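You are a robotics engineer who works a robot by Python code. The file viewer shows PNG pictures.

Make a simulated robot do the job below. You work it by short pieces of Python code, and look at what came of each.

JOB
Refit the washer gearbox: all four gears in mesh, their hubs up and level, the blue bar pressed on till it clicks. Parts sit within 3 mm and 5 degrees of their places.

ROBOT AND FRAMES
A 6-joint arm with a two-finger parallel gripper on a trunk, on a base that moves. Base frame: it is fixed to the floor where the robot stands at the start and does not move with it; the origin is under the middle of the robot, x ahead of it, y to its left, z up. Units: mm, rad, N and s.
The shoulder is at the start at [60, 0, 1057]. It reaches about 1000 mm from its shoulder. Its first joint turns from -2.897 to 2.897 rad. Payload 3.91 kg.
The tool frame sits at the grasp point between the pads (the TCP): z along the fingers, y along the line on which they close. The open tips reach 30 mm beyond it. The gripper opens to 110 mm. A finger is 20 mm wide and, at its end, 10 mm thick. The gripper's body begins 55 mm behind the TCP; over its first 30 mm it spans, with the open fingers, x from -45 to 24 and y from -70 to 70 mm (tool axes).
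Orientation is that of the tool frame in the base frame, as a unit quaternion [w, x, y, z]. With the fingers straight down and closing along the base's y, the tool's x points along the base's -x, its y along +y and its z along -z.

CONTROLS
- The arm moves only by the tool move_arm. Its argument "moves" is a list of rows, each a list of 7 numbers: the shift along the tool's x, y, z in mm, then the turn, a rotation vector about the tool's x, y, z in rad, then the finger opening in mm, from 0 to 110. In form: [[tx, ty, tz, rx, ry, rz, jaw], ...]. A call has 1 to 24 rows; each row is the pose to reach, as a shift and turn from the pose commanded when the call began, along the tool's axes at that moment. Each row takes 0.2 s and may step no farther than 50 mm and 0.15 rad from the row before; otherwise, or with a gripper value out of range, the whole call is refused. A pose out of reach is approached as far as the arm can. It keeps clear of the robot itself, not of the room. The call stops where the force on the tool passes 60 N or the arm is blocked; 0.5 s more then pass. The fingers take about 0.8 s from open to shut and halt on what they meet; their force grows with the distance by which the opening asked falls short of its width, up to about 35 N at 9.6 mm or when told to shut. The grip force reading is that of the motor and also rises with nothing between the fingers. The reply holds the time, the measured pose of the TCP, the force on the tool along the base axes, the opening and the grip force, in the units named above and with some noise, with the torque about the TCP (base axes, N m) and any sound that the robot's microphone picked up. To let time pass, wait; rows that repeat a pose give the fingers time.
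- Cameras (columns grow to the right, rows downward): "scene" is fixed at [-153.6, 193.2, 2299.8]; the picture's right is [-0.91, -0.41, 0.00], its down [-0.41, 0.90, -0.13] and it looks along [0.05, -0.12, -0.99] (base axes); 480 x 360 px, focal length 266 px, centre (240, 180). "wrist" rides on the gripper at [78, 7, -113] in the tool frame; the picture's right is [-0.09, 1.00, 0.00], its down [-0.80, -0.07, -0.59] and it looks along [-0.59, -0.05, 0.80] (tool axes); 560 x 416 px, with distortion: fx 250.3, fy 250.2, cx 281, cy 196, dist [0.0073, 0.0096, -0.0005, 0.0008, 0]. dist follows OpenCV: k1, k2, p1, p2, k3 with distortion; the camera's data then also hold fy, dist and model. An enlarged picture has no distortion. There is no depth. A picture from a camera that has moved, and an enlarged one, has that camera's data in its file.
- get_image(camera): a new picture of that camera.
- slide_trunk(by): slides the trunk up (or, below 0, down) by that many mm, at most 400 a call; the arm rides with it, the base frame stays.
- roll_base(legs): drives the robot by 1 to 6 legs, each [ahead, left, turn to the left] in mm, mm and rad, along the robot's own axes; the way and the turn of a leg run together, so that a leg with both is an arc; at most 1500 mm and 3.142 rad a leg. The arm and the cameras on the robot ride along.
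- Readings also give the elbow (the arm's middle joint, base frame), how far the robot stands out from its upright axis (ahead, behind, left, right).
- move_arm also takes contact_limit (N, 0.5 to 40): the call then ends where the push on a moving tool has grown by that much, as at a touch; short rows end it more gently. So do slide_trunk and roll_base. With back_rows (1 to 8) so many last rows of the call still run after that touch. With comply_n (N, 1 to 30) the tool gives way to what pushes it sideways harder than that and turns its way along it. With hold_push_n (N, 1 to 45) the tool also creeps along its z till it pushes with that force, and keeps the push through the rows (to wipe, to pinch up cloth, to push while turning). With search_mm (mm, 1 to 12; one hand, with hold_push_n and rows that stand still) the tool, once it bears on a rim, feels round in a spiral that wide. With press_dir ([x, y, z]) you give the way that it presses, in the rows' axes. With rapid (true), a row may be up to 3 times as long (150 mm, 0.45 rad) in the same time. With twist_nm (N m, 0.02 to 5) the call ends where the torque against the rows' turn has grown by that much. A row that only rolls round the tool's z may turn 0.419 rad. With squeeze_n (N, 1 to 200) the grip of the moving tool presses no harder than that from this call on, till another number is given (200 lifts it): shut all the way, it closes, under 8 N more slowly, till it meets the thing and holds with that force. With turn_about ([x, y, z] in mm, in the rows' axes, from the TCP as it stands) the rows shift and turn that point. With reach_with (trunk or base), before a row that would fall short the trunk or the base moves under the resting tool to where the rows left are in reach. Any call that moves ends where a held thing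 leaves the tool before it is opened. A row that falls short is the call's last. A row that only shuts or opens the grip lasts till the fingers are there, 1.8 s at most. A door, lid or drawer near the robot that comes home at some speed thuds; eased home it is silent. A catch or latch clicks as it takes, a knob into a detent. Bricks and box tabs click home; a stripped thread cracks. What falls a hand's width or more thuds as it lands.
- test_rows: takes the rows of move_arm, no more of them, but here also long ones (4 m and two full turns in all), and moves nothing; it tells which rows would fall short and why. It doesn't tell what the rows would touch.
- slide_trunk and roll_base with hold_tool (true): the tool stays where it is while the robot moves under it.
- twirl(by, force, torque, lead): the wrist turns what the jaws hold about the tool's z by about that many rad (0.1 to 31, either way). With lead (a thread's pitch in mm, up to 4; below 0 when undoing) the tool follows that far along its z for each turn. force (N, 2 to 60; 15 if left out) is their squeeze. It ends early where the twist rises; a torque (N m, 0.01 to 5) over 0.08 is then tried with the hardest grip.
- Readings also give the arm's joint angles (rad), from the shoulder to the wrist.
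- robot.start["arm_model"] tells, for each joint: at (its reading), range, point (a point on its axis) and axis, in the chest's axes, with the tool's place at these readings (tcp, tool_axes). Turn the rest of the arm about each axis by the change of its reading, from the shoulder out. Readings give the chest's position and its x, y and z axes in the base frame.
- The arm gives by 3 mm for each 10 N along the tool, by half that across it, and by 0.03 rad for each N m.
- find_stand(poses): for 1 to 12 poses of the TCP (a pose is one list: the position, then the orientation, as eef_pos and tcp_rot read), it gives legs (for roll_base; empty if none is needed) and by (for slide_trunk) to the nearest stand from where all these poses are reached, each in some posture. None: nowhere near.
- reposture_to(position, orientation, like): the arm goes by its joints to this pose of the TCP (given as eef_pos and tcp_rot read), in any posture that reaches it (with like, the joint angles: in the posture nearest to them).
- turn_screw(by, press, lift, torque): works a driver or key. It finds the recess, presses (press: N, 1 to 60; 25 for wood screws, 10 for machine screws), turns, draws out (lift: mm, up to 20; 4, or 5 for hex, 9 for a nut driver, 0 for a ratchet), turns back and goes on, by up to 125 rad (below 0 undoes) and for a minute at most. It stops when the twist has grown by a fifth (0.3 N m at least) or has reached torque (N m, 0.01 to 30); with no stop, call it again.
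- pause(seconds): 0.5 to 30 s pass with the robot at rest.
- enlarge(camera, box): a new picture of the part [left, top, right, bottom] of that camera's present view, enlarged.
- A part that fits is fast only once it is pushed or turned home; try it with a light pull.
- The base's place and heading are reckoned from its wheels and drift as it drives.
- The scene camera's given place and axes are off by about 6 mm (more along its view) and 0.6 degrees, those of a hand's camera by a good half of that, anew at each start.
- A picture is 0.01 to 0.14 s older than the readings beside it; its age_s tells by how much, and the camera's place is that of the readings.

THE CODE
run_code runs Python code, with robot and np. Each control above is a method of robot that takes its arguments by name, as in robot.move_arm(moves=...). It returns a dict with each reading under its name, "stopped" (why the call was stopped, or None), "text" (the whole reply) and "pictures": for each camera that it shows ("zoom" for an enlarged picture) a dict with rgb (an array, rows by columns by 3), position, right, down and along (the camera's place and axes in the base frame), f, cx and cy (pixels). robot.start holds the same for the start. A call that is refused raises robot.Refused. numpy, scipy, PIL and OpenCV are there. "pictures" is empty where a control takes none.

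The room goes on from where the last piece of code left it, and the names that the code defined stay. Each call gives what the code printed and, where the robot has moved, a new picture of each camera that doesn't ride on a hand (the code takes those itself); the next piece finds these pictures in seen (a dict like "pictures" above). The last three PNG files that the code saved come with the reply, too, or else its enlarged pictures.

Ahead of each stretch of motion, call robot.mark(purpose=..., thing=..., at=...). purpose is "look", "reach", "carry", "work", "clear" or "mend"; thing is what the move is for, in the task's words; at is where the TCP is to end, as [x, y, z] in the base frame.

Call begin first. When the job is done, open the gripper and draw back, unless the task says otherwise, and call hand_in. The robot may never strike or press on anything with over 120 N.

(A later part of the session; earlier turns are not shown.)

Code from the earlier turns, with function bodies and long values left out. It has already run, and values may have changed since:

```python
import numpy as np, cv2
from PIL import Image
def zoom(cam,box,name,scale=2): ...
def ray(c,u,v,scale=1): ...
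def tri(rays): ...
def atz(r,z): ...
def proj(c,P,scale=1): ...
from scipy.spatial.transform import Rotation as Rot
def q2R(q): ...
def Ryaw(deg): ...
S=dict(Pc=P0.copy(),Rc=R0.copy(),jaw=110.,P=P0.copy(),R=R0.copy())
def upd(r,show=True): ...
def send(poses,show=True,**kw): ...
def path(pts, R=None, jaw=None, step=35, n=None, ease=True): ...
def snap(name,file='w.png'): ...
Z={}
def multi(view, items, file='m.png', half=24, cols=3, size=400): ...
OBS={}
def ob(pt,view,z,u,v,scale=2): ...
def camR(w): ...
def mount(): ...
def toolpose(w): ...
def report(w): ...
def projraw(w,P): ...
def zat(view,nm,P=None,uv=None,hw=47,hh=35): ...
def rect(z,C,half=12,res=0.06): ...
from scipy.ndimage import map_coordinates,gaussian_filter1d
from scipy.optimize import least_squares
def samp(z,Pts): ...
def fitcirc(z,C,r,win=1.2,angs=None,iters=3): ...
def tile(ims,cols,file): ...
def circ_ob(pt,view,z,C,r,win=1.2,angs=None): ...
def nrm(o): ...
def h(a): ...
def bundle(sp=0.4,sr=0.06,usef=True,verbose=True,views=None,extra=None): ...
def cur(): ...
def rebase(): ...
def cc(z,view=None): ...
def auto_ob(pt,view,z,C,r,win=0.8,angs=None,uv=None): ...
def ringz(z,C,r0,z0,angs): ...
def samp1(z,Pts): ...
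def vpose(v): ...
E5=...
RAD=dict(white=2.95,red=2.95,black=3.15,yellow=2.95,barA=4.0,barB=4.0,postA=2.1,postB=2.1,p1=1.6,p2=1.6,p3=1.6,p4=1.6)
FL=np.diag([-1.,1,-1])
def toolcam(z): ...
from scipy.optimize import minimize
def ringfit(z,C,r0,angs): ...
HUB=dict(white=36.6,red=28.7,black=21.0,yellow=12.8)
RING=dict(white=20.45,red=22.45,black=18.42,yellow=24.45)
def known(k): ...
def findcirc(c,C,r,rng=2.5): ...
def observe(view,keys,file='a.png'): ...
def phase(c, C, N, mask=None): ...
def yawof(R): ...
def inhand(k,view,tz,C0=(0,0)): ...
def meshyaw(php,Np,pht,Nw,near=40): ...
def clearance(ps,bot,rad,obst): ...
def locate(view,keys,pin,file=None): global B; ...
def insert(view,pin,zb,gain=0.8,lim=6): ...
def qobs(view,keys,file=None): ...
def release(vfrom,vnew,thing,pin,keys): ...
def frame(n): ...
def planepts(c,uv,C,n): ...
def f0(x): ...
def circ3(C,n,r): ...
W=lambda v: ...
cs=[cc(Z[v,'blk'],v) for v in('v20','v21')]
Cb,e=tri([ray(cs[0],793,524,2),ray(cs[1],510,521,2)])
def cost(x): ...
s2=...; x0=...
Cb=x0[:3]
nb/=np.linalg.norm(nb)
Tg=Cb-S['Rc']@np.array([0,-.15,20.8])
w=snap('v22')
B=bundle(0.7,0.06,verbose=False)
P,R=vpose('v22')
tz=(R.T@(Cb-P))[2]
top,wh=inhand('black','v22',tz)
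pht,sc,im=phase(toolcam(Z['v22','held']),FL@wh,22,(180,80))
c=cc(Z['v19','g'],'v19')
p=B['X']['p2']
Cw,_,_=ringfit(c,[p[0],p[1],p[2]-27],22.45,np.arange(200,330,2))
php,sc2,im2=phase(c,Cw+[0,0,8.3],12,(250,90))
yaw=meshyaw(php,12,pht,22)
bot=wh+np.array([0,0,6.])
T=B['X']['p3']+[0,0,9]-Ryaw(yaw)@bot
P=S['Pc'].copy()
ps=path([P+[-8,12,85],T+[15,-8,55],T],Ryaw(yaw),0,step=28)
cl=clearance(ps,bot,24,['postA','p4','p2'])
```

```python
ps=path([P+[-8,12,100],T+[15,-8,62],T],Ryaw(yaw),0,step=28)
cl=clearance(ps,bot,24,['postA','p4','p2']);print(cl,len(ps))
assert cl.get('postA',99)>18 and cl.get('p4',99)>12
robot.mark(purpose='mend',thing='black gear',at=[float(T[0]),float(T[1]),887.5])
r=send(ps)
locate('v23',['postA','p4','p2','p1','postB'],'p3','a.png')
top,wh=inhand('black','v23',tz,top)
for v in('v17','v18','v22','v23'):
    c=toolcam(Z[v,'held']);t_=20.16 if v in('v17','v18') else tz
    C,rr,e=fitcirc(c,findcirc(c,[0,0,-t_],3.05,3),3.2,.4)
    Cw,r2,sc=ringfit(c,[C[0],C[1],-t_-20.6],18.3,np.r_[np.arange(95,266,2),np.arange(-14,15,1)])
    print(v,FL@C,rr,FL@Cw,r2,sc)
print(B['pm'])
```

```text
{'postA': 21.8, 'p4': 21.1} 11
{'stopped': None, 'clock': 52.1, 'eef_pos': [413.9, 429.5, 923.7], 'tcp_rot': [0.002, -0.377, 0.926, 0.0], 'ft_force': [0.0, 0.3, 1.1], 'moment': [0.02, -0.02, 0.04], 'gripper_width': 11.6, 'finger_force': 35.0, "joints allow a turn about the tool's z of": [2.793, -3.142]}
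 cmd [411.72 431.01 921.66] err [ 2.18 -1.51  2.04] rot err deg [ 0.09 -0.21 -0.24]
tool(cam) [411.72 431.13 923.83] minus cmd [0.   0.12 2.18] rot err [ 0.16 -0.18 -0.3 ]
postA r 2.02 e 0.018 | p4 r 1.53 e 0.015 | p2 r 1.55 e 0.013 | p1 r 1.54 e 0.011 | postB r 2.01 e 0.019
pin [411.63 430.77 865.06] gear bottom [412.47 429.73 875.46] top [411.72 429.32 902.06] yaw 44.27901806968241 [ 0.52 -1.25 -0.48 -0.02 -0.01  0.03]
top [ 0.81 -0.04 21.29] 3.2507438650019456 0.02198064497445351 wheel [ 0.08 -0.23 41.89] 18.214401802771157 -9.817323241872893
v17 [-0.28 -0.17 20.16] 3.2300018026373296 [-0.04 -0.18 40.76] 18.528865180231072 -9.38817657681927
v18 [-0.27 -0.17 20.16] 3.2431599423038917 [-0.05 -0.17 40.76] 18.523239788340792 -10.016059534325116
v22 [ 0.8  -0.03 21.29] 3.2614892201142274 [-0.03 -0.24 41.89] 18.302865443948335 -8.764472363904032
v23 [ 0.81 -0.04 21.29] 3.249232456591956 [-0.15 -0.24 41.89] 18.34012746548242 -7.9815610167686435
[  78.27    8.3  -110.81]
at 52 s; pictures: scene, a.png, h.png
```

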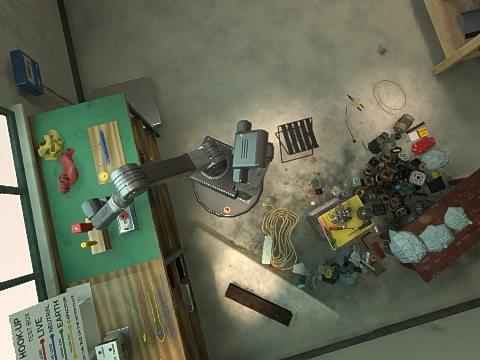

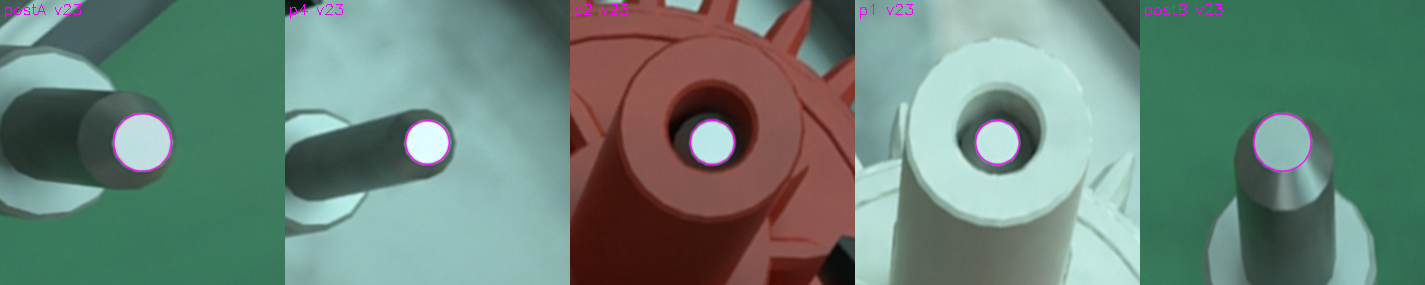

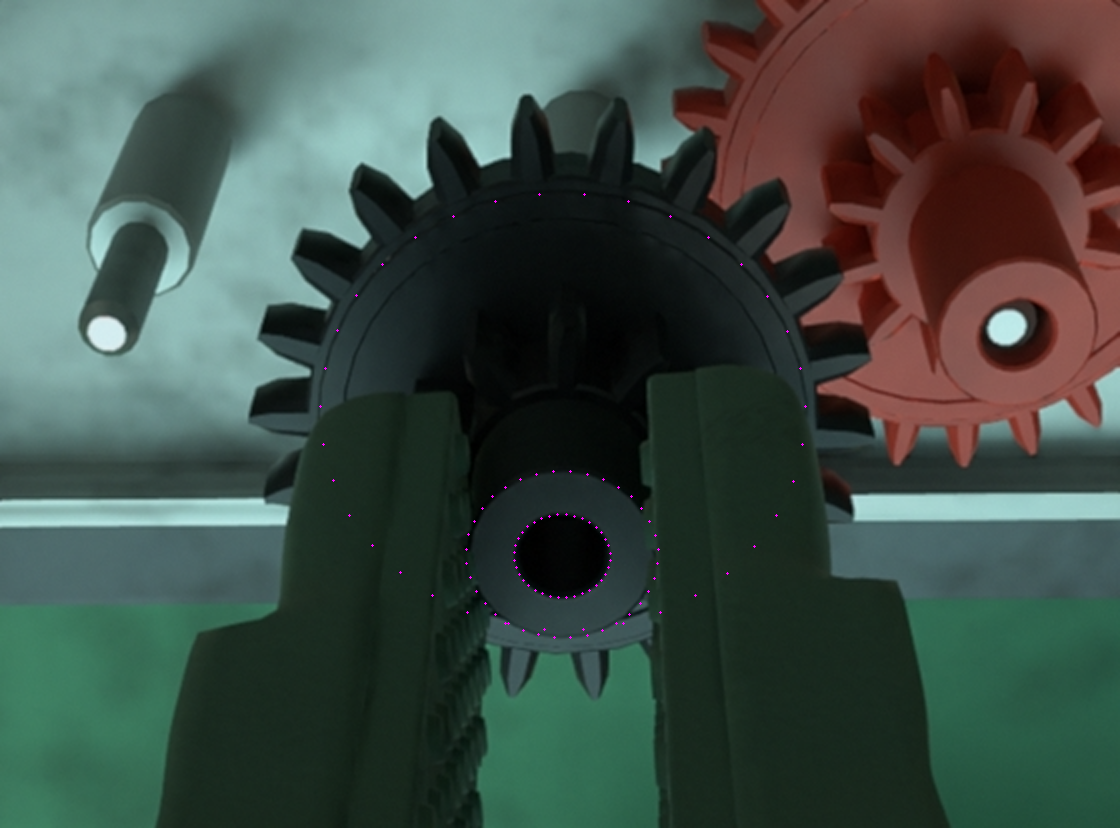

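```python
def fit5(k,view,top,wh,angs=None):
    c=toolcam(Z[view,'held']);H=HUB[k];r0=RING[k]
    ar=np.radians(np.r_[np.arange(100,261,1.5),np.arange(-12,13,1)] if angs is None else angs);ah=np.radians(np.arange(0,360,4))
    def cir(C,n,r,a):
        e1,e2,n=frame(n);return C+r*(np.outer(np.cos(a),e1)+np.outer(np.sin(a),e2))
    def cost(x):
        n=np.array([x[3],x[4],H]);n/=np.linalg.norm(n);Cw=x[:3];C=Cw+H*n
        L=lambda C,r,a:np.log(samp1(c,cir(C,n,r,a))+8)
        return np.mean(np.clip(L(Cw,r0,ar)-(L(Cw,r0-.3,ar)+L(Cw,r0+.3,ar))/2,-.3,.3))-0.3*np.mean(np.clip(L(C,3.4,ah)-L(C,3.05,ah),-1,1))
    res=[]
    for dz in(-1.5,-.7,0,.7,1.5):
        o=c['position'];f=1+dz/150;W_=o+(FL@wh-o)*f;T_=o+(FL@top-o)*(1+dz/(150-H))
        x0=np.r_[W_,(T_-W_)[:2]]
        for i in range(3):
            s=minimize(cost,x0,method='Nelder-Mead',options=dict(initial_simplex=x0+np.vstack([np.zeros(5),0.12*np.eye(5)]),maxiter=2000));x0=s.x
        res.append((s.fun,x0))
    x=min(res,key=lambda t:t[0])[1];print(view,[np.round(t[1][2],2) for t in res])
    n=np.array([x[3],x[4],H]);n/=np.linalg.norm(n)
    return FL@(x[:3]+H*n),FL@x[:3]
print(fit5('black','v18',np.array([-.27,-.17,20.16]),np.array([-.05,-.17,40.76])))
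print(fit5('black','v17',np.array([-.27,-.17,20.16]),np.array([-.05,-.17,40.76])))
print(fit5('black','v22',top,wh))
print(fit5('black','v23',top,wh))
P,R=vpose('v18');print('pin tip in tool at v18',R.T@(B['X']['p3']-P))
```

```text
v18 [np.float64(-39.69), np.float64(-39.69), np.float64(-39.69), np.float64(-39.69), np.float64(-42.59)]
(array([ 0.35, -0.1 , 19.09]), array([ 0.54, -0.1 , 39.69]))
v17 [np.float64(-39.74), np.float64(-39.67), np.float64(-40.38), np.float64(-41.07), np.float64(-42.21)]
(array([ 0.41, -0.09, 19.07]), array([ 0.55, -0.11, 39.67]))
v22 [np.float64(-43.22), np.float64(-41.14), np.float64(-42.67), np.float64(-42.67), np.float64(-43.9)]
(array([-0.4 , -0.13, 23.31]), array([-1.01, -0.4 , 43.9 ]))
v23 [np.float64(-40.29), np.float64(-41.03), np.float64(-41.98), np.float64(-41.98), np.float64(-43.66)]
(array([-0.3 , -0.14, 23.07]), array([-0.95, -0.35, 43.66]))
pin tip in tool at v18 [ 0.09  0.18 20.93]
at 52 s; pictures: none, as the robot has not moved
```

```python
def avgz(view,nm,n=6,**kw):
    zs=[zat(view,nm,**kw) for i in range(n)];z=dict(zs[-1]);z['rgb']=np.mean([q['rgb'].astype(float) for q in zs],0);Z[view,nm]=z;return z
def cir(C,n,r,a):
    e1,e2,n=frame(n);return C+np.asarray(r)[...,None]*(np.cos(a)[...,None]*e1+np.sin(a)[...,None]*e2)
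def fit5e(k,z,top,wh,angs,fixz=False,show=None):
    c=toolcam(z);H=HUB[k];r0=RING[k];ar=np.radians(angs);ah=np.radians(np.arange(0,360,6))
    x=np.r_[FL@wh,(FL@(top-wh))[:2]];z0=x[2]
    def geo(x):
        n=np.array([x[3],x[4],H]);n/=np.linalg.norm(n);return x[:3]+H*n,x[:3],n
    for it in range(3):
        C,Cw,n=geo(x);dr=np.arange(-.55,.56,.02)
        Pr=cir(Cw,n,(r0+dr)[None,:]+0*ar[:,None],ar[:,None]+0*dr);I=gaussian_filter1d(samp1(c,Pr),7,axis=1,order=2,mode='nearest');Er=Pr[np.arange(len(ar)),I.argmax(1)]
        Ph=cir(C,n,(3.22+dr*.6)[None,:]+0*ah[:,None],ah[:,None]+0*dr);I=gaussian_filter1d(samp1(c,Ph),6,axis=1,order=1,mode='nearest');Eh=Ph[np.arange(len(ah)),I.argmax(1)]
        o=c['position']
        def f(x):
            C,Cw,n=geo(x)
            g=lambda E,C:np.linalg.norm(o+(E-o)*(((C-o)@n)/((E-o)@n))[:,None]-C,axis=1)
            gh=g(Eh,C)
            return np.r_[g(Er,Cw)-r0,gh-gh.mean(),(x[2]-z0)*(10 if fixz else 0)]
        s=least_squares(f,x,loss='cauchy',f_scale=0.05);x=s.x
    C,Cw,n=geo(x);print('top',FL@C,'wheel',FL@Cw,'res',np.median(np.abs(s.fun)),'far',s.fun[len(ar)-20:len(ar):3])
    return FL@C,FL@Cw
z=avgz('v23','avg',uv=(278,155),hw=50,hh=37)
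Image.fromarray((255*(z['rgb']/255.)**0.5).astype(np.uint8)).resize((1120,828),Image.LANCZOS).save('a.png')
A=np.r_[np.arange(95,266,1.5),np.arange(-10,11,1)]
fit5e('black',Z['v18','held'],np.array([.3,-.1,19.1]),np.array([.5,-.1,39.7]),A)
fit5e('black',Z['v22','held'],top,wh,A)
t1,w1=fit5e('black',z,top,wh,A)
t2,w2=fit5e('black',z,top,wh,A,True)
```

```text
top [ 0.34 -0.1  19.15] wheel [ 0.51 -0.1  39.75] res 0.026017396790811054 far [-0.41 -0.49 -0.01  0.01 -0.55  0.55  0.25]
top [-0.41 -0.11 23.32] wheel [-1.04 -0.37 43.91] res 0.03326054403790035 far [ 0.01  0.05 -0.05 -0.09 -0.21 -0.45 -0.55]
top [-0.29 -0.14 23.16] wheel [-1.02 -0.37 43.75] res 0.02763107099461415 far [-0.03  0.09  0.01 -0.03 -0.25 -0.47 -0.23]
top [ 0.8  -0.03 21.33] wheel [-0.52 -0.28 41.89] res 0.02916666351984709 far [ 0.55  0.03  0.55 -0.03  0.55  0.01  0.01]
at 52 s; pictures: a.png
```

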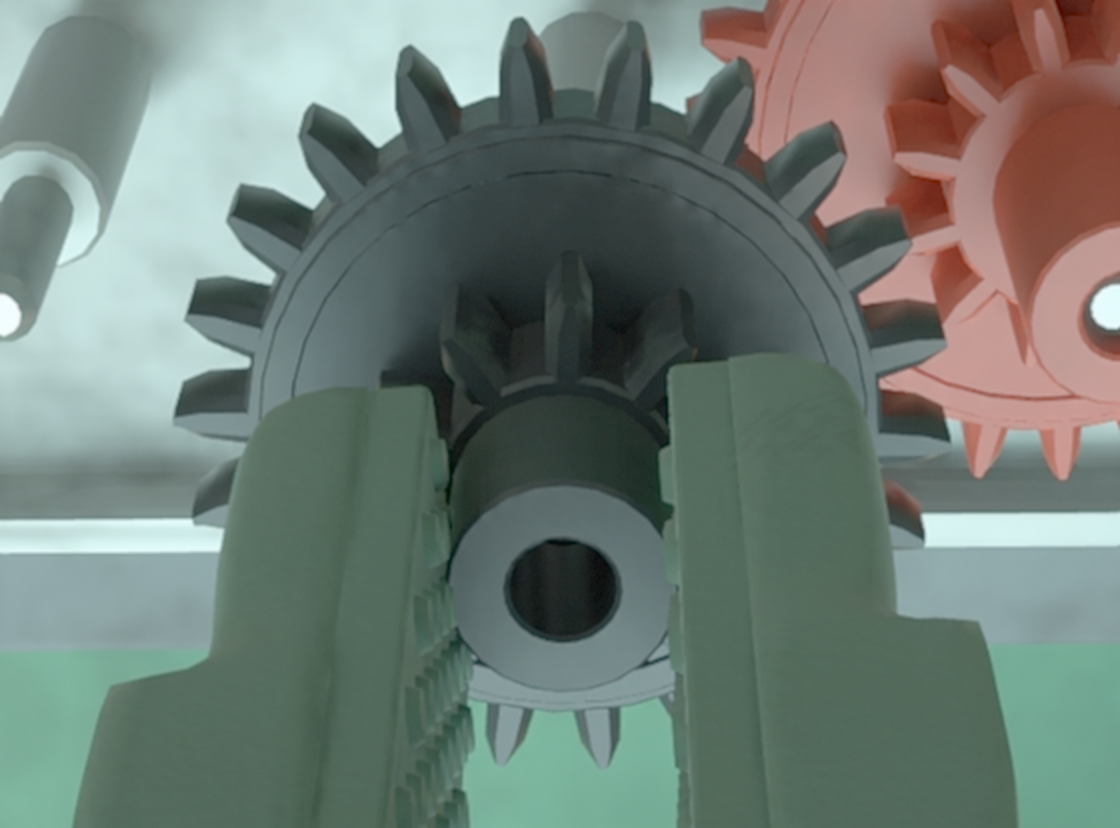

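```python
top=np.array([-.33,-.13,23.2]);wh=np.array([-1.02,-.37,43.8]);bot=wh+(wh-top)*6/20.6
pht,sc,im=phase(toolcam(Z['v23','held']),FL@wh,22,(180,80));pht2,_,_=phase(toolcam(Z['v22','held']),FL@wh,22,(180,80));print(pht,pht2,sc)
def upright(yaw):
    R=Ryaw(yaw);d=R@(wh-top);d/=np.linalg.norm(d)
    return Rot.from_rotvec(np.cross(d,[0,0,-1])).as_matrix()@R
Rt=upright(meshyaw(php,12,pht2,22))
S['Pc'],S['Rc']=vpose('v23');print(S['Pc']+S['Rc']@bot)
T=B['X']['p3']+[0,0,3.5]-Rt@bot
r=send(path([T],Rt,0,n=2))
locate('v24',['postA','p4','p2','p1','postB'],'p3','a.png')
```

```text
5.9 0.9 24.646575236475872
[413.59 430.54 873.56]
{'stopped': None, 'clock': 53.0, 'eef_pos': [412.0, 431.5, 917.7], 'tcp_rot': [-0.018, -0.383, 0.924, -0.001], 'ft_force': [0.0, 0.0, -0.3], 'moment': [0.01, 0.0, 0.0], 'gripper_width': 11.6, 'finger_force': 34.9, "joints allow a turn about the tool's z of": [2.793, -3.142]}
 cmd [412.04 430.98 918.37] err [-0.04  0.52 -0.67] rot err deg [-0.01  0.03  0.19]
tool(cam) [409.72 431.56 917.6 ] minus cmd [-2.33  0.58 -0.77] rot err [ 0.1  -0.04  0.18]
postA r 2.01 e 0.018 | p4 r 1.53 e 0.011 | p2 r 1.54 e 0.013 | p1 r 1.52 e 0.011 | postB r 2.01 e 0.011
pin [411.52 430.76 865.21] gear bottom [410.26 431.15 867.85] top [410.24 431.11 894.47] yaw 45.04119648537186 [ 0.92 -0.27  0.07 -0.01 -0.01  0.  ]
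at 53 s; pictures: scene, a.png
```

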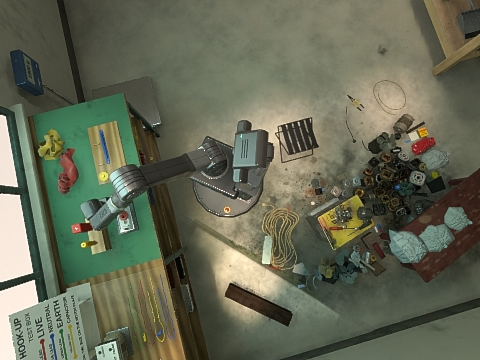

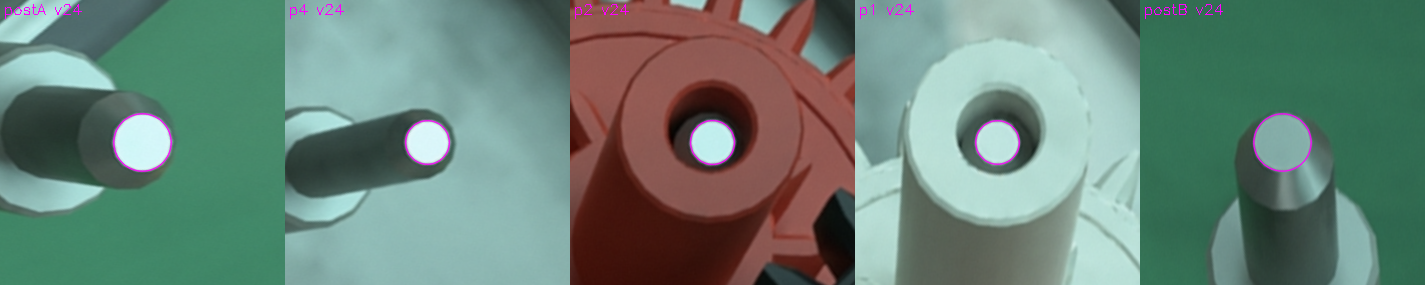

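```python
zp=B['X']['p3'][2]
r=insert('v24','p3',zp+np.array([1.5,0,-1.3,-3,-6,-11,-15,-18,-20,-22,-23.5,-24.6,-25.3]),gain=0.7,lim=5)
print(r['stopped'],r['ft_force'])
locate('v25',['postA','p4','p2','p1','postB'],'p3')
_=inhand('black','v25',top[2],top)
```

```text
None [1.9, 2.3, 0.5]
tool(cam) [411.99 430.83 888.95] minus cmd [ 0.47 -0.18 -0.77] rot err [ 0.12 -0.15  0.03]
postA r 2.01 e 0.010 | p4 r 1.52 e 0.012 | p2 r 1.53 e 0.010 | p1 r 1.52 e 0.010 | postB r 2.00 e 0.009
pin [411.53 430.75 865.18] gear bottom [411.8  431.02 839.31] top [411.71 430.91 865.93] yaw 45.06348666714892 [ 0.06  0.21  0.18  0.01  0.   -0.01]
top [-0.3  -0.16 23.2 ] 3.3250644538592637 0.026069743590271033 wheel [-0.91 -0.32 43.8 ] 18.45709095481446 -12.369297758198682
at 56 s; pictures: scene, h.png
```

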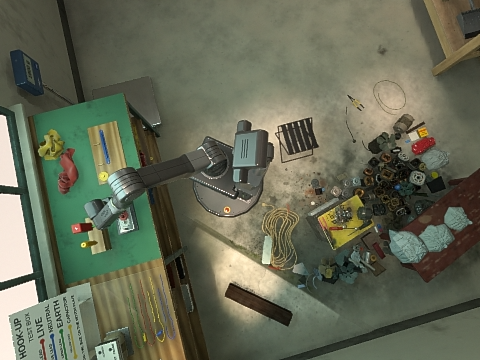

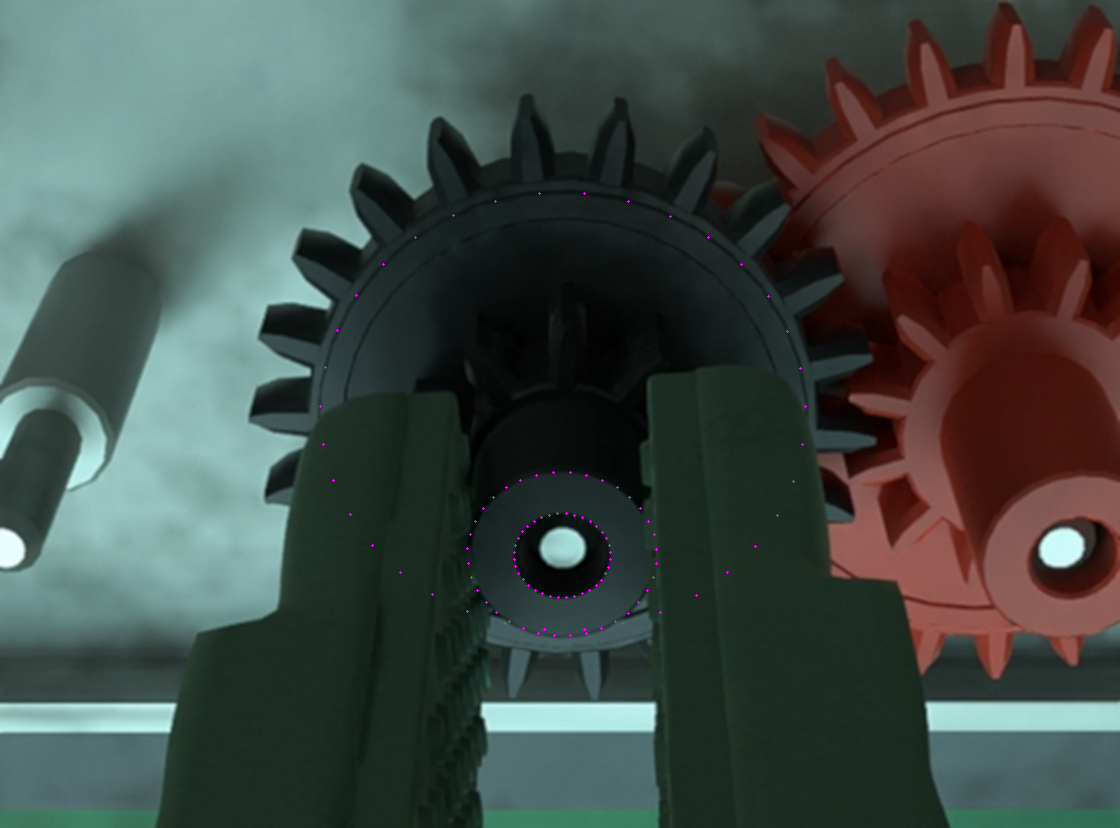

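```python
def release(vfrom,vnew,thing,pin,keys,jaw=29):
    S['Pc'],S['Rc']=vpose(vfrom);P=S['Pc'].copy()
    robot.mark(purpose='clear',thing=thing,at=[float(P[0]),float(P[1]),float(P[2]+24)])
    r=send([(P,S['Rc'],jaw),(P+[0,0,9],S['Rc'],jaw),(P+[0,0,24],S['Rc'],jaw)],show=False)
    print(r['stopped'],r['ft_force'],r['gripper_width'],r['finger_force'])
    snap(vnew,None);zat(vnew,'g',B['X'][pin]-[0,0,20],hw=62,hh=46);qobs(vnew,keys)
    Image.fromarray(Z[vnew,'g']['rgb']).resize((1120,828),Image.LANCZOS).save('b.png')
    return P
P=release('v25','v26','black gear','p3',['postA','p4','p3','p2','p1','postB'])
B=bundle(0.7,0.06,verbose=False)
c=cc(Z['v26','g'],'v26');p=B['X']['p3']
Cw,_,_=ringfit(c,[p[0],p[1],p[2]-19],18.42,np.arange(100,340,2));print(Cw,p)
php,sc2,im2=phase(c,Cw+[0,0,8.3],10,(225,120));print('black pinion',php,sc2)
Image.fromarray(im2).save('a.png')
```

```text
None [-0.8, -0.8, -0.2] 28.7 0.1
v26 postA r 2.00 e 0.014 | p4 r 1.52 e 0.010 | p3 r 1.54 e 0.011 | p2 r 1.53 e 0.011 | p1 r 1.52 e 0.010 | postB r 2.00 e 0.021
[411.6  431.09 845.97] [411.6  430.77 864.97]
black pinion 1.9000000000000001 29.083548879951916
at 57 s; pictures: scene, b.png, a.png
```

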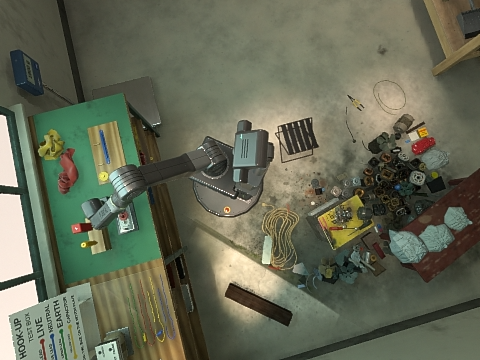

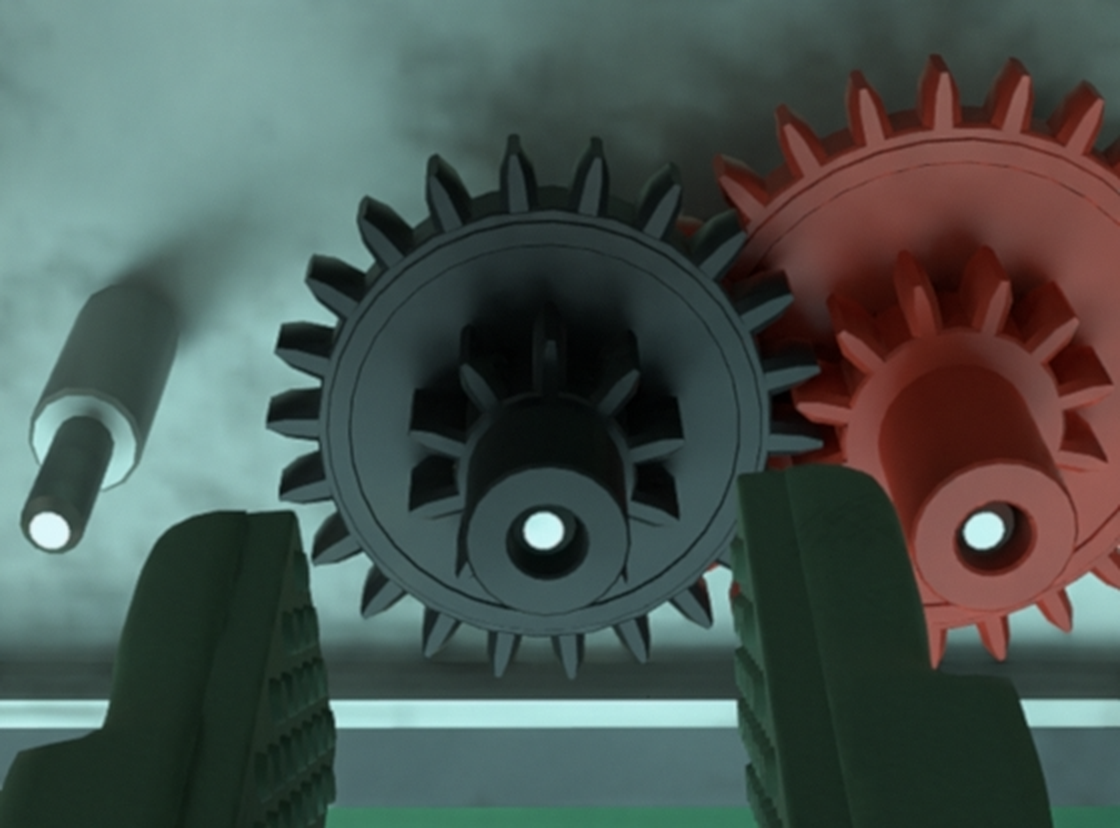

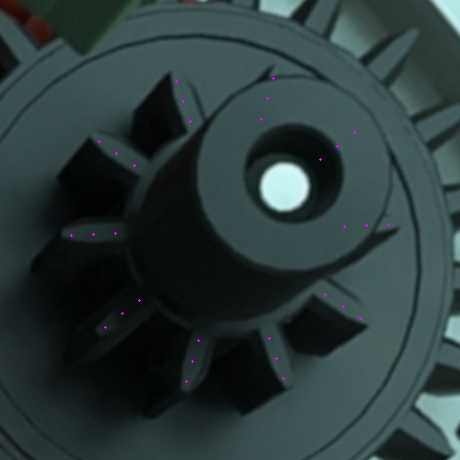

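```python
G=B['X']['yellow'].copy()
robot.mark(purpose='reach',thing='yellow gear',at=[float(G[0]),float(G[1]),float(G[2]+20)])
S['Pc'],S['Rc']=vpose('v26');P=S['Pc'].copy()
ps=path([P+[20,-14,35],[G[0]-5,G[1]+3,945],[G[0],G[1],G[2]+42]],Ryaw(40),28,step=36)
print(clearance(ps,np.array([0,0,30.]),30,['p4','postA']))
r=send(ps)
w=snap('v27');report(w)
E5['yellow2']=G;RAD['yellow2']=2.95
qobs('v27',['yellow2','barB'],'a.png')
B=bundle(0.7,0.06,verbose=False);o=OBS['yellow2']['v27'];G=atz(ray(cc(o[0],'v27'),*o[1:]),B['X']['yellow'][2])
print(vpose('v27')[0],B['dv']['v27'],B['X']['yellow'],G)
```

```text
{'p4': 18.1, 'postA': 23.1}
{'stopped': None, 'clock': 59.4, 'eef_pos': [597.1, 318.3, 872.0], 'tcp_rot': [-0.001, -0.342, 0.94, 0.0], 'ft_force': [-0.3, 0.2, 0.3], 'moment': [0.04, -0.01, 0.07], 'gripper_width': 28.7, 'finger_force': 0.0, "joints allow a turn about the tool's z of": [2.967, -2.967]}
 cmd [596.13 313.69 871.76] err [0.97 4.61 0.24] rot err deg [-0.04  0.11 -0.01]
tool(cam) [597.25 318.15 871.46] minus cmd [ 1.11  4.46 -0.3 ] rot err [0.03 0.15 0.01]
v27 yellow2 r 3.15 e 0.043 | barB r 3.94 e 0.018
[597.02 318.38 871.29] [-0.23  0.23 -0.17  0.    0.   -0.  ] [596.17 313.67 829.73] [597.   313.23 829.73]
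at 59 s; pictures: scene, w.png, a.png
```

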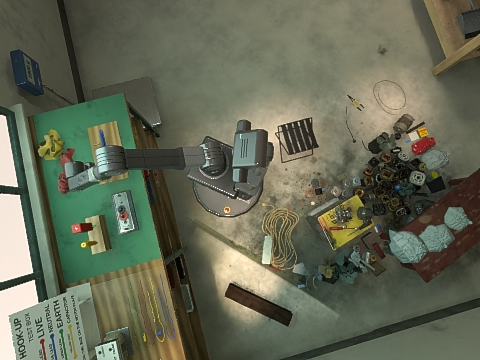

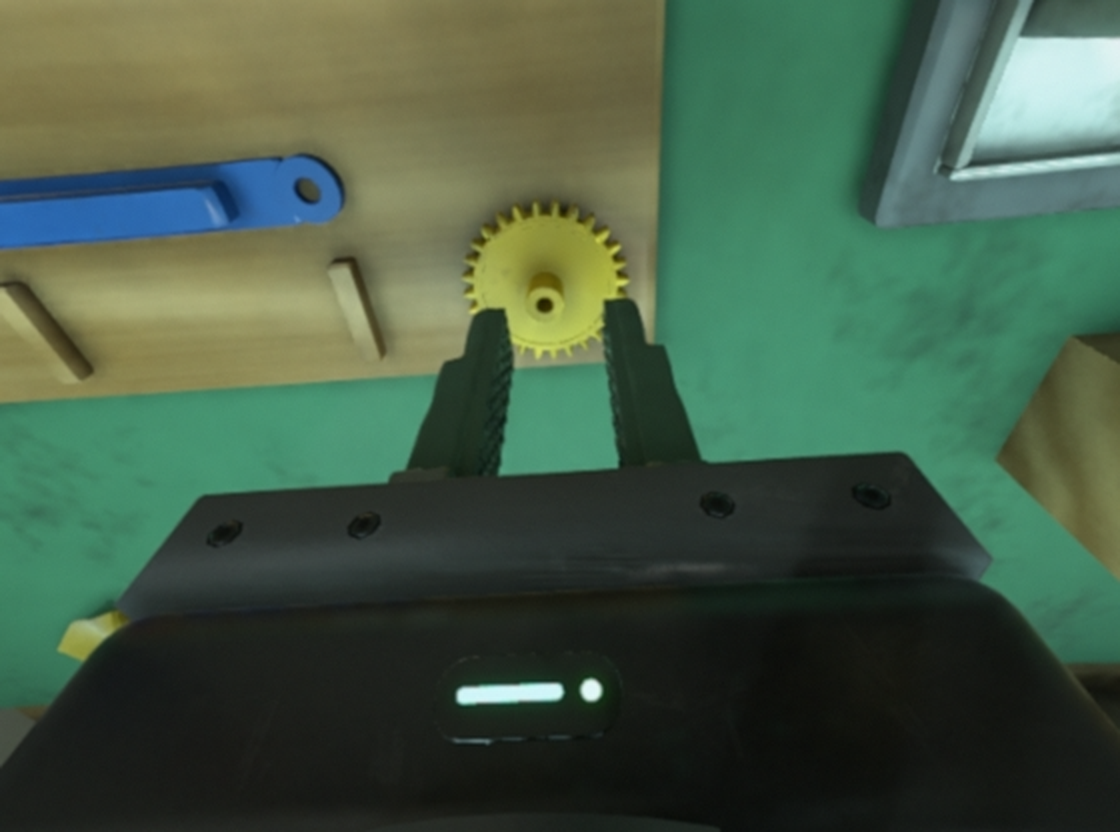

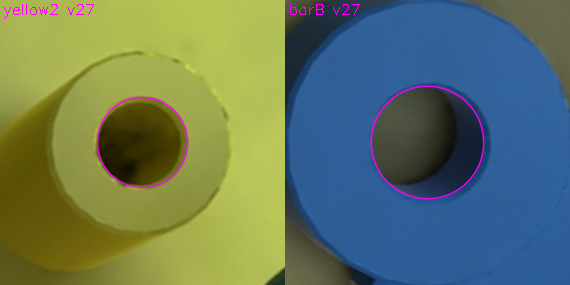

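```python
c=cc(Z['v27','yellow2'],'v27')
b=ringz(c,G,24.45,G[2]-12.5,np.arange(0,360,3));print(G[2]-b[1],b)
phw,sc,im=phase(c,[G[0],G[1],b[1]],28);print('yellow wheel',phw,sc,meshyaw(php,10,phw-40,28))
S['Pc'],S['Rc']=vpose('v27')
ps=path([[G[0],G[1],G[2]+33],[G[0],G[1],G[2]+20.3]],None,24,step=11)
r=send(ps+[(ps[-1][0],ps[-1][1],0)])
w=snap('v28',None);report(w)
qobs('v28',['barB'])
B=bundle(0.7,0.06,verbose=False)
P,R=vpose('v28');tz=P[2]-B['X']['yellow'][2];print(P,tz)
top,wh=inhand('yellow','v28',tz)
fit5e('yellow',Z['v28','held'],top,wh,np.r_[np.arange(100,261,1.5),np.arange(-9,10,.7)])
pht,sc,im2=phase(toolcam(Z['v28','held']),FL@wh,28,(180,80));print(pht,sc,yawof(R),(pht+yawof(R))%(360/28),meshyaw(php,10,pht,28))
tile([cv2.resize(i,(460,460)) for i in(im,im2)],2,'a.png')
```

```text
12.899999999998954 (np.float64(-11.090236144490994), np.float64(816.8303715898327), np.float64(22.5))
yellow wheel 2.1 23.650588142222265 39.66093094752259
{'stopped': None, 'clock': 60.9, 'eef_pos': [596.2, 311.4, 851.8], 'tcp_rot': [-0.003, -0.343, 0.939, -0.001], 'ft_force': [-0.9, 0.2, 0.3], 'moment': [0.02, -0.02, 0.02], 'gripper_width': 11.7, 'finger_force': 34.8, "joints allow a turn about the tool's z of": [2.967, -2.793]}
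 cmd [597.   313.23 850.03] err [-0.8  -1.83  1.77] rot err deg [-0.26  0.13  0.12]
tool(cam) [595.57 310.54 852.14] minus cmd [-1.43 -2.7   2.11] rot err [-0.26  0.1   0.09]
v28 barB r 3.98 e 0.019
[595.39 311.01 851.93] 22.243608861993266
top [-3.07 -0.18 22.24] 3.182780192382095 0.05492494281487903 wheel [-2.69 -0.2  34.64] 24.495675676559415 -14.038319002410901
top [-2.92 -0.31 22.36] wheel [-2.33 -0.15 34.75] res 0.07975981278536182 far [ 0.    0.    0.   -0.   -0.   -0.01 -0.01]
1.1 25.657554859729004 40.0978696763781 2.6264411049495315 39.23235951895117
at 61 s; pictures: scene, h.png, a.png
```

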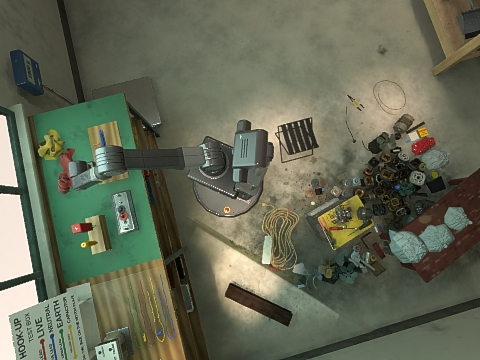

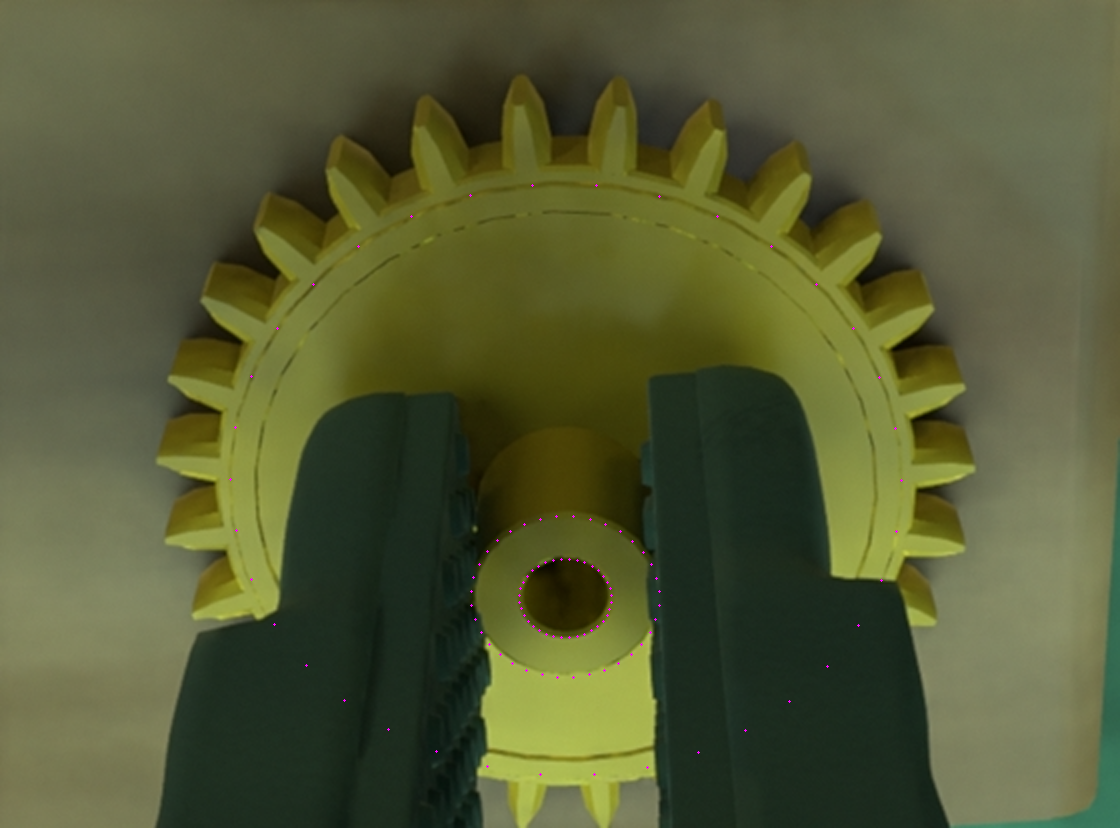

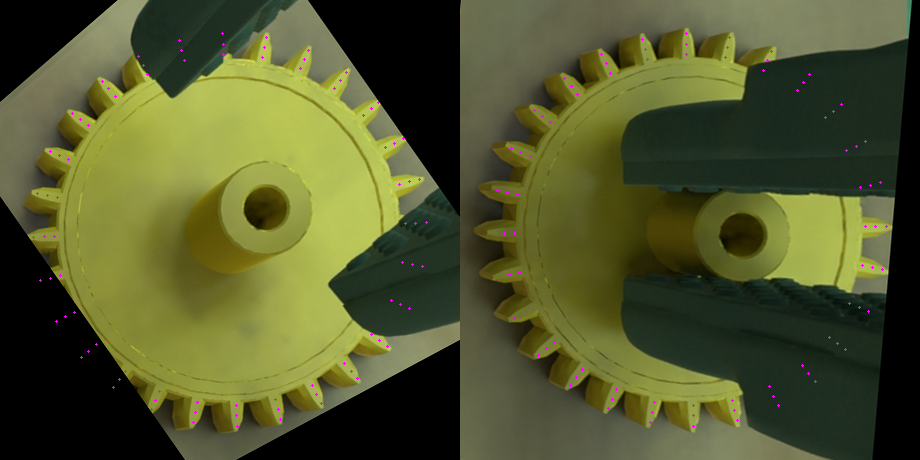

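```python
top=np.array([-2.85,-.2,22.2]);wh=np.array([-2.69,-.2,34.64]);bot=np.array([-2.63,-.2,40.7])
yaw=meshyaw(php,10,pht,28)
T=B['X']['p4']+[0,0,18]-Ryaw(yaw)@bot
S['Pc'],S['Rc']=vpose('v28');P=S['Pc'].copy()
ps=path([P+[0,0,100],T+[20,-5,50],T],Ryaw(yaw),0,step=32)
cl=clearance(ps,bot,26,['postA','p3']);print(cl,len(ps))
assert cl.get('postA',99)>12
robot.mark(purpose='carry',thing='yellow gear',at=[float(T[0]),float(T[1]),889])
r=send(ps)
locate('v29',['postA','p3','p2','p1','postB'],'p4','a.png')
_=inhand('yellow','v29',top[2],top)
```

```text
{'postA': 13.8} 10
{'stopped': None, 'clock': 63.4, 'eef_pos': [437.3, 401.3, 921.6], 'tcp_rot': [0.0, -0.335, 0.942, -0.004], 'ft_force': [0.8, 0.3, 0.1], 'moment': [0.0, -0.04, -0.03], 'gripper_width': 11.7, 'finger_force': 35.3, "joints allow a turn about the tool's z of": [2.618, -3.142]}
 cmd [434.09 399.62 923.67] err [ 3.21  1.68 -2.07] rot err deg [-0.43 -0.15 -0.08]
tool(cam) [436.45 399.75 921.34] minus cmd [ 2.35  0.13 -2.33] rot err [-0.24 -0.19 -0.16]
postA r 2.03 e 0.012 | p3 r 1.54 e 0.012 | p2 r 1.54 e 0.011 | p1 r 1.53 e 0.012 | postB r 2.01 e 0.019
pin [436.21 401.05 865.05] gear bottom [438.47 402.19 879.99] top [438.58 402.4  898.49] yaw 39.07346884111318 [-0.28  1.1  -0.65  0.   -0.   -0.  ]
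top [-3.03 -0.15 22.2 ] 3.174955135663971 0.05143796969407344 wheel [-2.68 -0.17 34.6 ] 24.517331994997377 -15.315131787374757
at 63 s; pictures: scene, a.png, h.png
```

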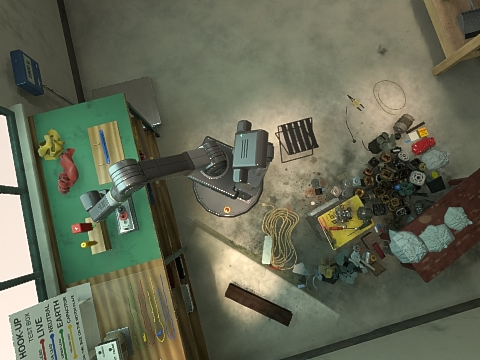

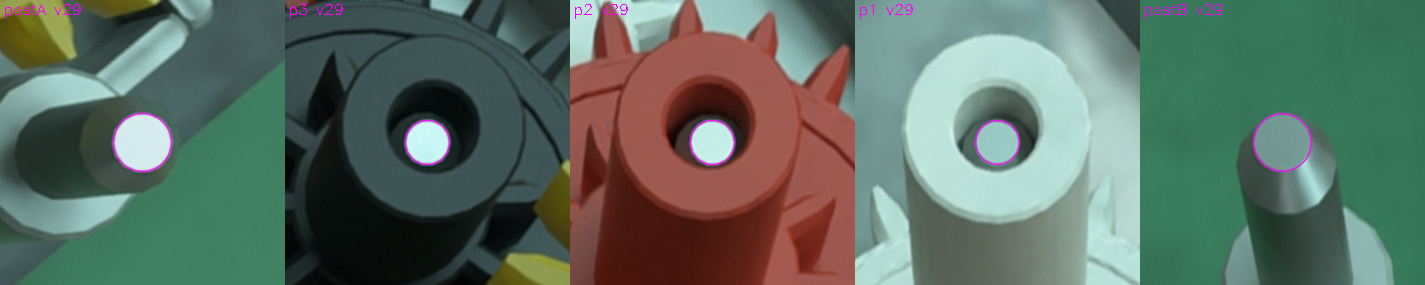

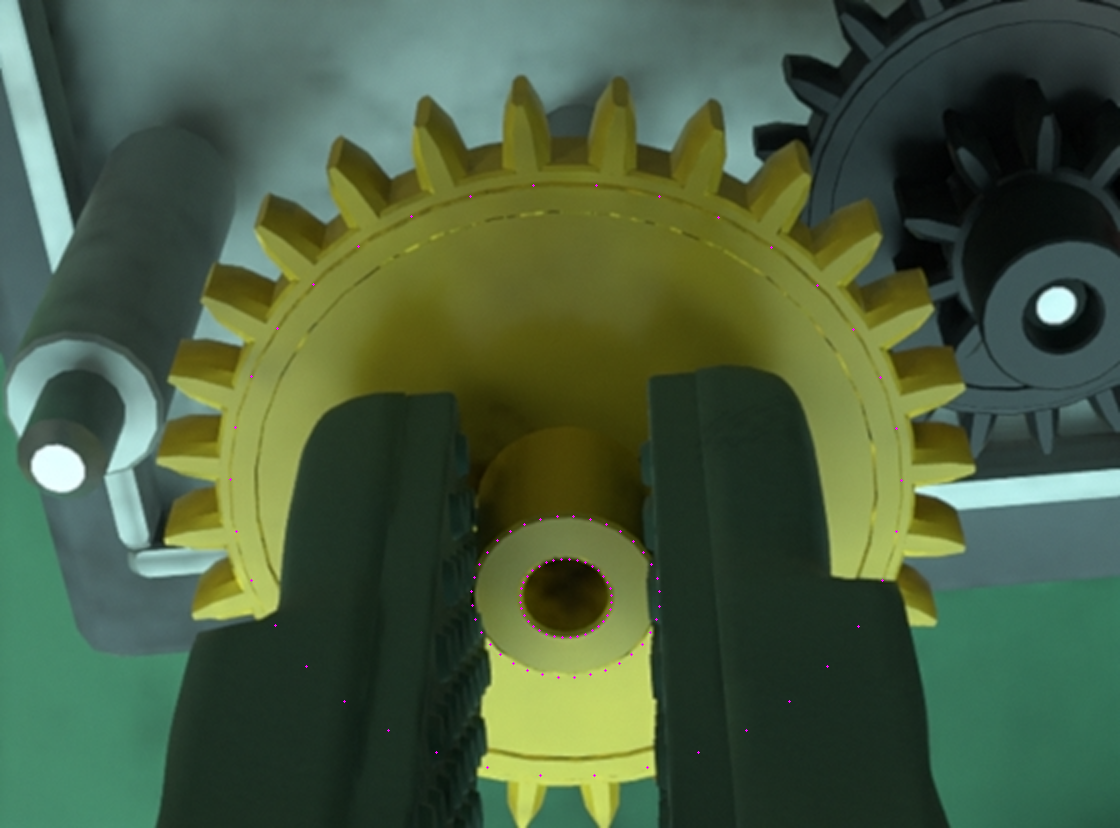

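```python
S['Pc'],S['Rc']=vpose('v29');b=S['Pc']+S['Rc']@bot
d=(B['X']['p4']+[0,0,4]-b)*[.75,.75,1]
r=send([(S['Pc']+d*[.9,.9,.55],S['Rc'],0),(S['Pc']+d,S['Rc'],0)])
locate('v30',['postA','p3','p2','p1','postB'],'p4','a.png')
```

```text
{'stopped': None, 'clock': 64.1, 'eef_pos': [435.8, 399.2, 909.8], 'tcp_rot': [0.0, -0.335, 0.942, -0.004], 'ft_force': [0.0, 0.7, -0.2], 'moment': [0.01, 0.04, 0.0], 'gripper_width': 11.7, 'finger_force': 35.3, "joints allow a turn about the tool's z of": [2.618, -3.142]}
 cmd [434.47 400.   909.75] err [ 1.33 -0.8   0.05] rot err deg [-0.19  0.04  0.08]
tool(cam) [434.77 398.9  909.92] minus cmd [ 0.31 -1.1   0.17] rot err [ 0.06 -0.12  0.02]
postA r 2.02 e 0.013 | p3 r 1.54 e 0.009 | p2 r 1.53 e 0.013 | p1 r 1.53 e 0.010 | postB r 2.01 e 0.017
pin [436.22 401.07 865.09] gear bottom [436.69 399.83 868.87] top [436.76 400.03 887.37] yaw 39.095876719564 [-0.47 -0.44 -0.36  0.    0.01 -0.  ]
at 64 s; pictures: scene, a.png
```

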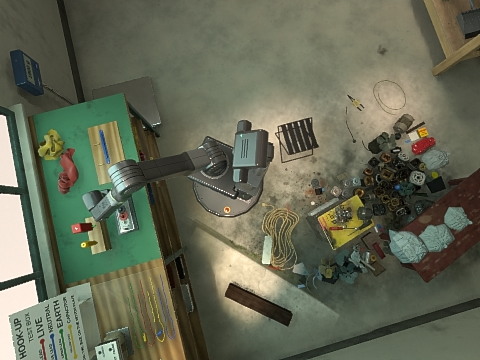

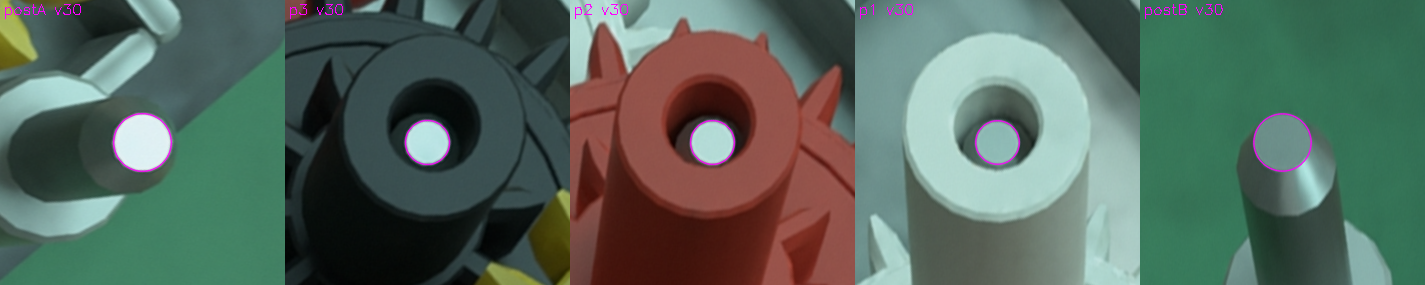

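```python
zp=B['X']['p4'][2]
r=insert('v30','p4',zp+np.array([2.2,.5,-1,-2.5,-5,-8,-10,-12,-14,-15.5,-16.6,-17.3]),gain=0.7,lim=5)
print(r['stopped'],r['ft_force'])
locate('v31',['postA','p3','p2','p1','postB'],'p4')
_=inhand('yellow','v31',top[2],top)
```

```text
clock: 66.9
eef_pos: [435.3, 401.0, 892.6]
tcp_rot: [0.001, -0.335, 0.942, -0.005]
ft_force: [2.0, -1.0, -0.9]
moment: [-0.06, -0.03, -0.01]
gripper_width: 11.7
finger_force: 34.6
joint angles: [-0.941, 0.881, 0.0, 1.391, -0.01, 0.869, 0.264]
elbow: [236.5, 242.7, 1371.1]
joints allow a turn about the tool's z of: [2.618, -3.142]
trunk travel left (down, up): [-472.0, 68.0]
robot x, y, heading: [-1.6, -0.5, 0.003]
stands out: [488.0, 280.0, 499.0, 280.0]
chest position: [1.5, 1.2, 1056.3]
chest axes: [[1.0, 0.0, -0.001], [0.0, 1.0, -0.0015], [0.001, 0.0015, 1.0]]
stopped in row 11: the force on the tool changed by as much as was asked; the commanded pose now lies on the row's line, as far along as the tool got
stopped in row 11: the force on the tool changed by as much as was asked; the commanded pose now lies on the row's line, as far along as the tool got [2.0, -1.0, -0.9]
tool(cam) [434.76 400.45 894.36] minus cmd [-0.54 -0.55  1.76] rot err [ 0.21  0.05 -0.09]
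postA r 2.03 e 0.010 | p3 r 1.55 e 0.011 | p2 r 1.54 e 0.010 | p1 r 1.53 e 0.018 | postB r 2.01 e 0.016
pin [436.24 401.07 865.15] gear bottom [436.27 401.63 852.54] top [436.36 401.87 871.04] yaw 39.08627904015865 [-0.83 -0.1  -1.12 -0.01 -0.01  0.02]
top [-3.03 -0.13 22.2 ] 3.176168957485803 0.07081320012598158 wheel [-2.7  -0.18 34.6 ] 24.53010059995123 -16.066644572153564
at 67 s; pictures: scene, h.png
```

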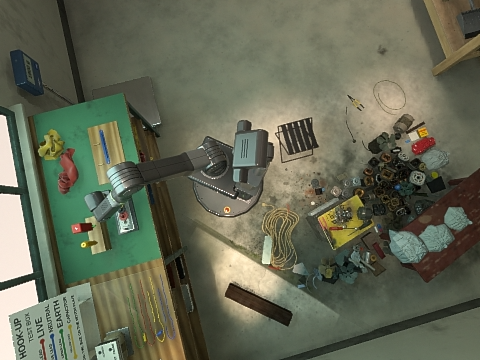

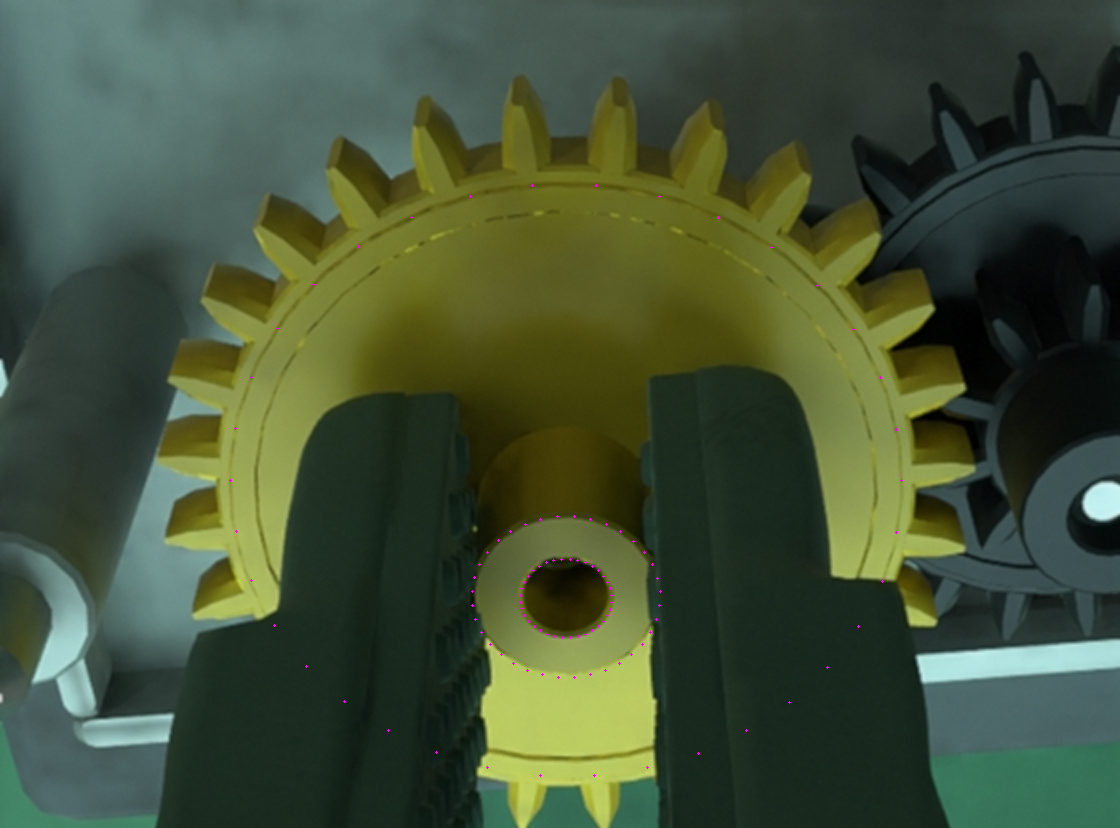

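```python
m=B['X']['p3']*0.75+B['X']['p4']*0.25-[0,0,10]
z=avgz('v31','mesh',P=m,hw=36,hh=27)
Image.fromarray((255*(z['rgb']/255.)**0.55).astype(np.uint8)).resize((1120,828),Image.LANCZOS).save('a.png')
z8=dict(z);z8['rgb']=(255*(z['rgb']/255.)**0.55).astype(np.uint8);c=cc(z8,'v31');p=B['X']['p3']
ph,sc2,im2=phase(c,[p[0],p[1]+.3,p[2]-10.7],10,(225,120));print('black pinion',ph,sc2)
P,R=vpose('v31');Wc=P+R@wh
ph2,sc,im=phase(cc(Z['v31','held'],'v31'),Wc,28,(220,90));print('yellow',ph2,'wanted',(meshyaw(ph,10,0,28))%(360/28))
tile([cv2.resize(i,(600,600)) for i in(im,im2)],2,'b.png')
```

```text
black pinion 1.4000000000000001 37.65321628866733
yellow 0.9 wanted 1.9395023760940084
at 67 s; pictures: a.png, b.png
```

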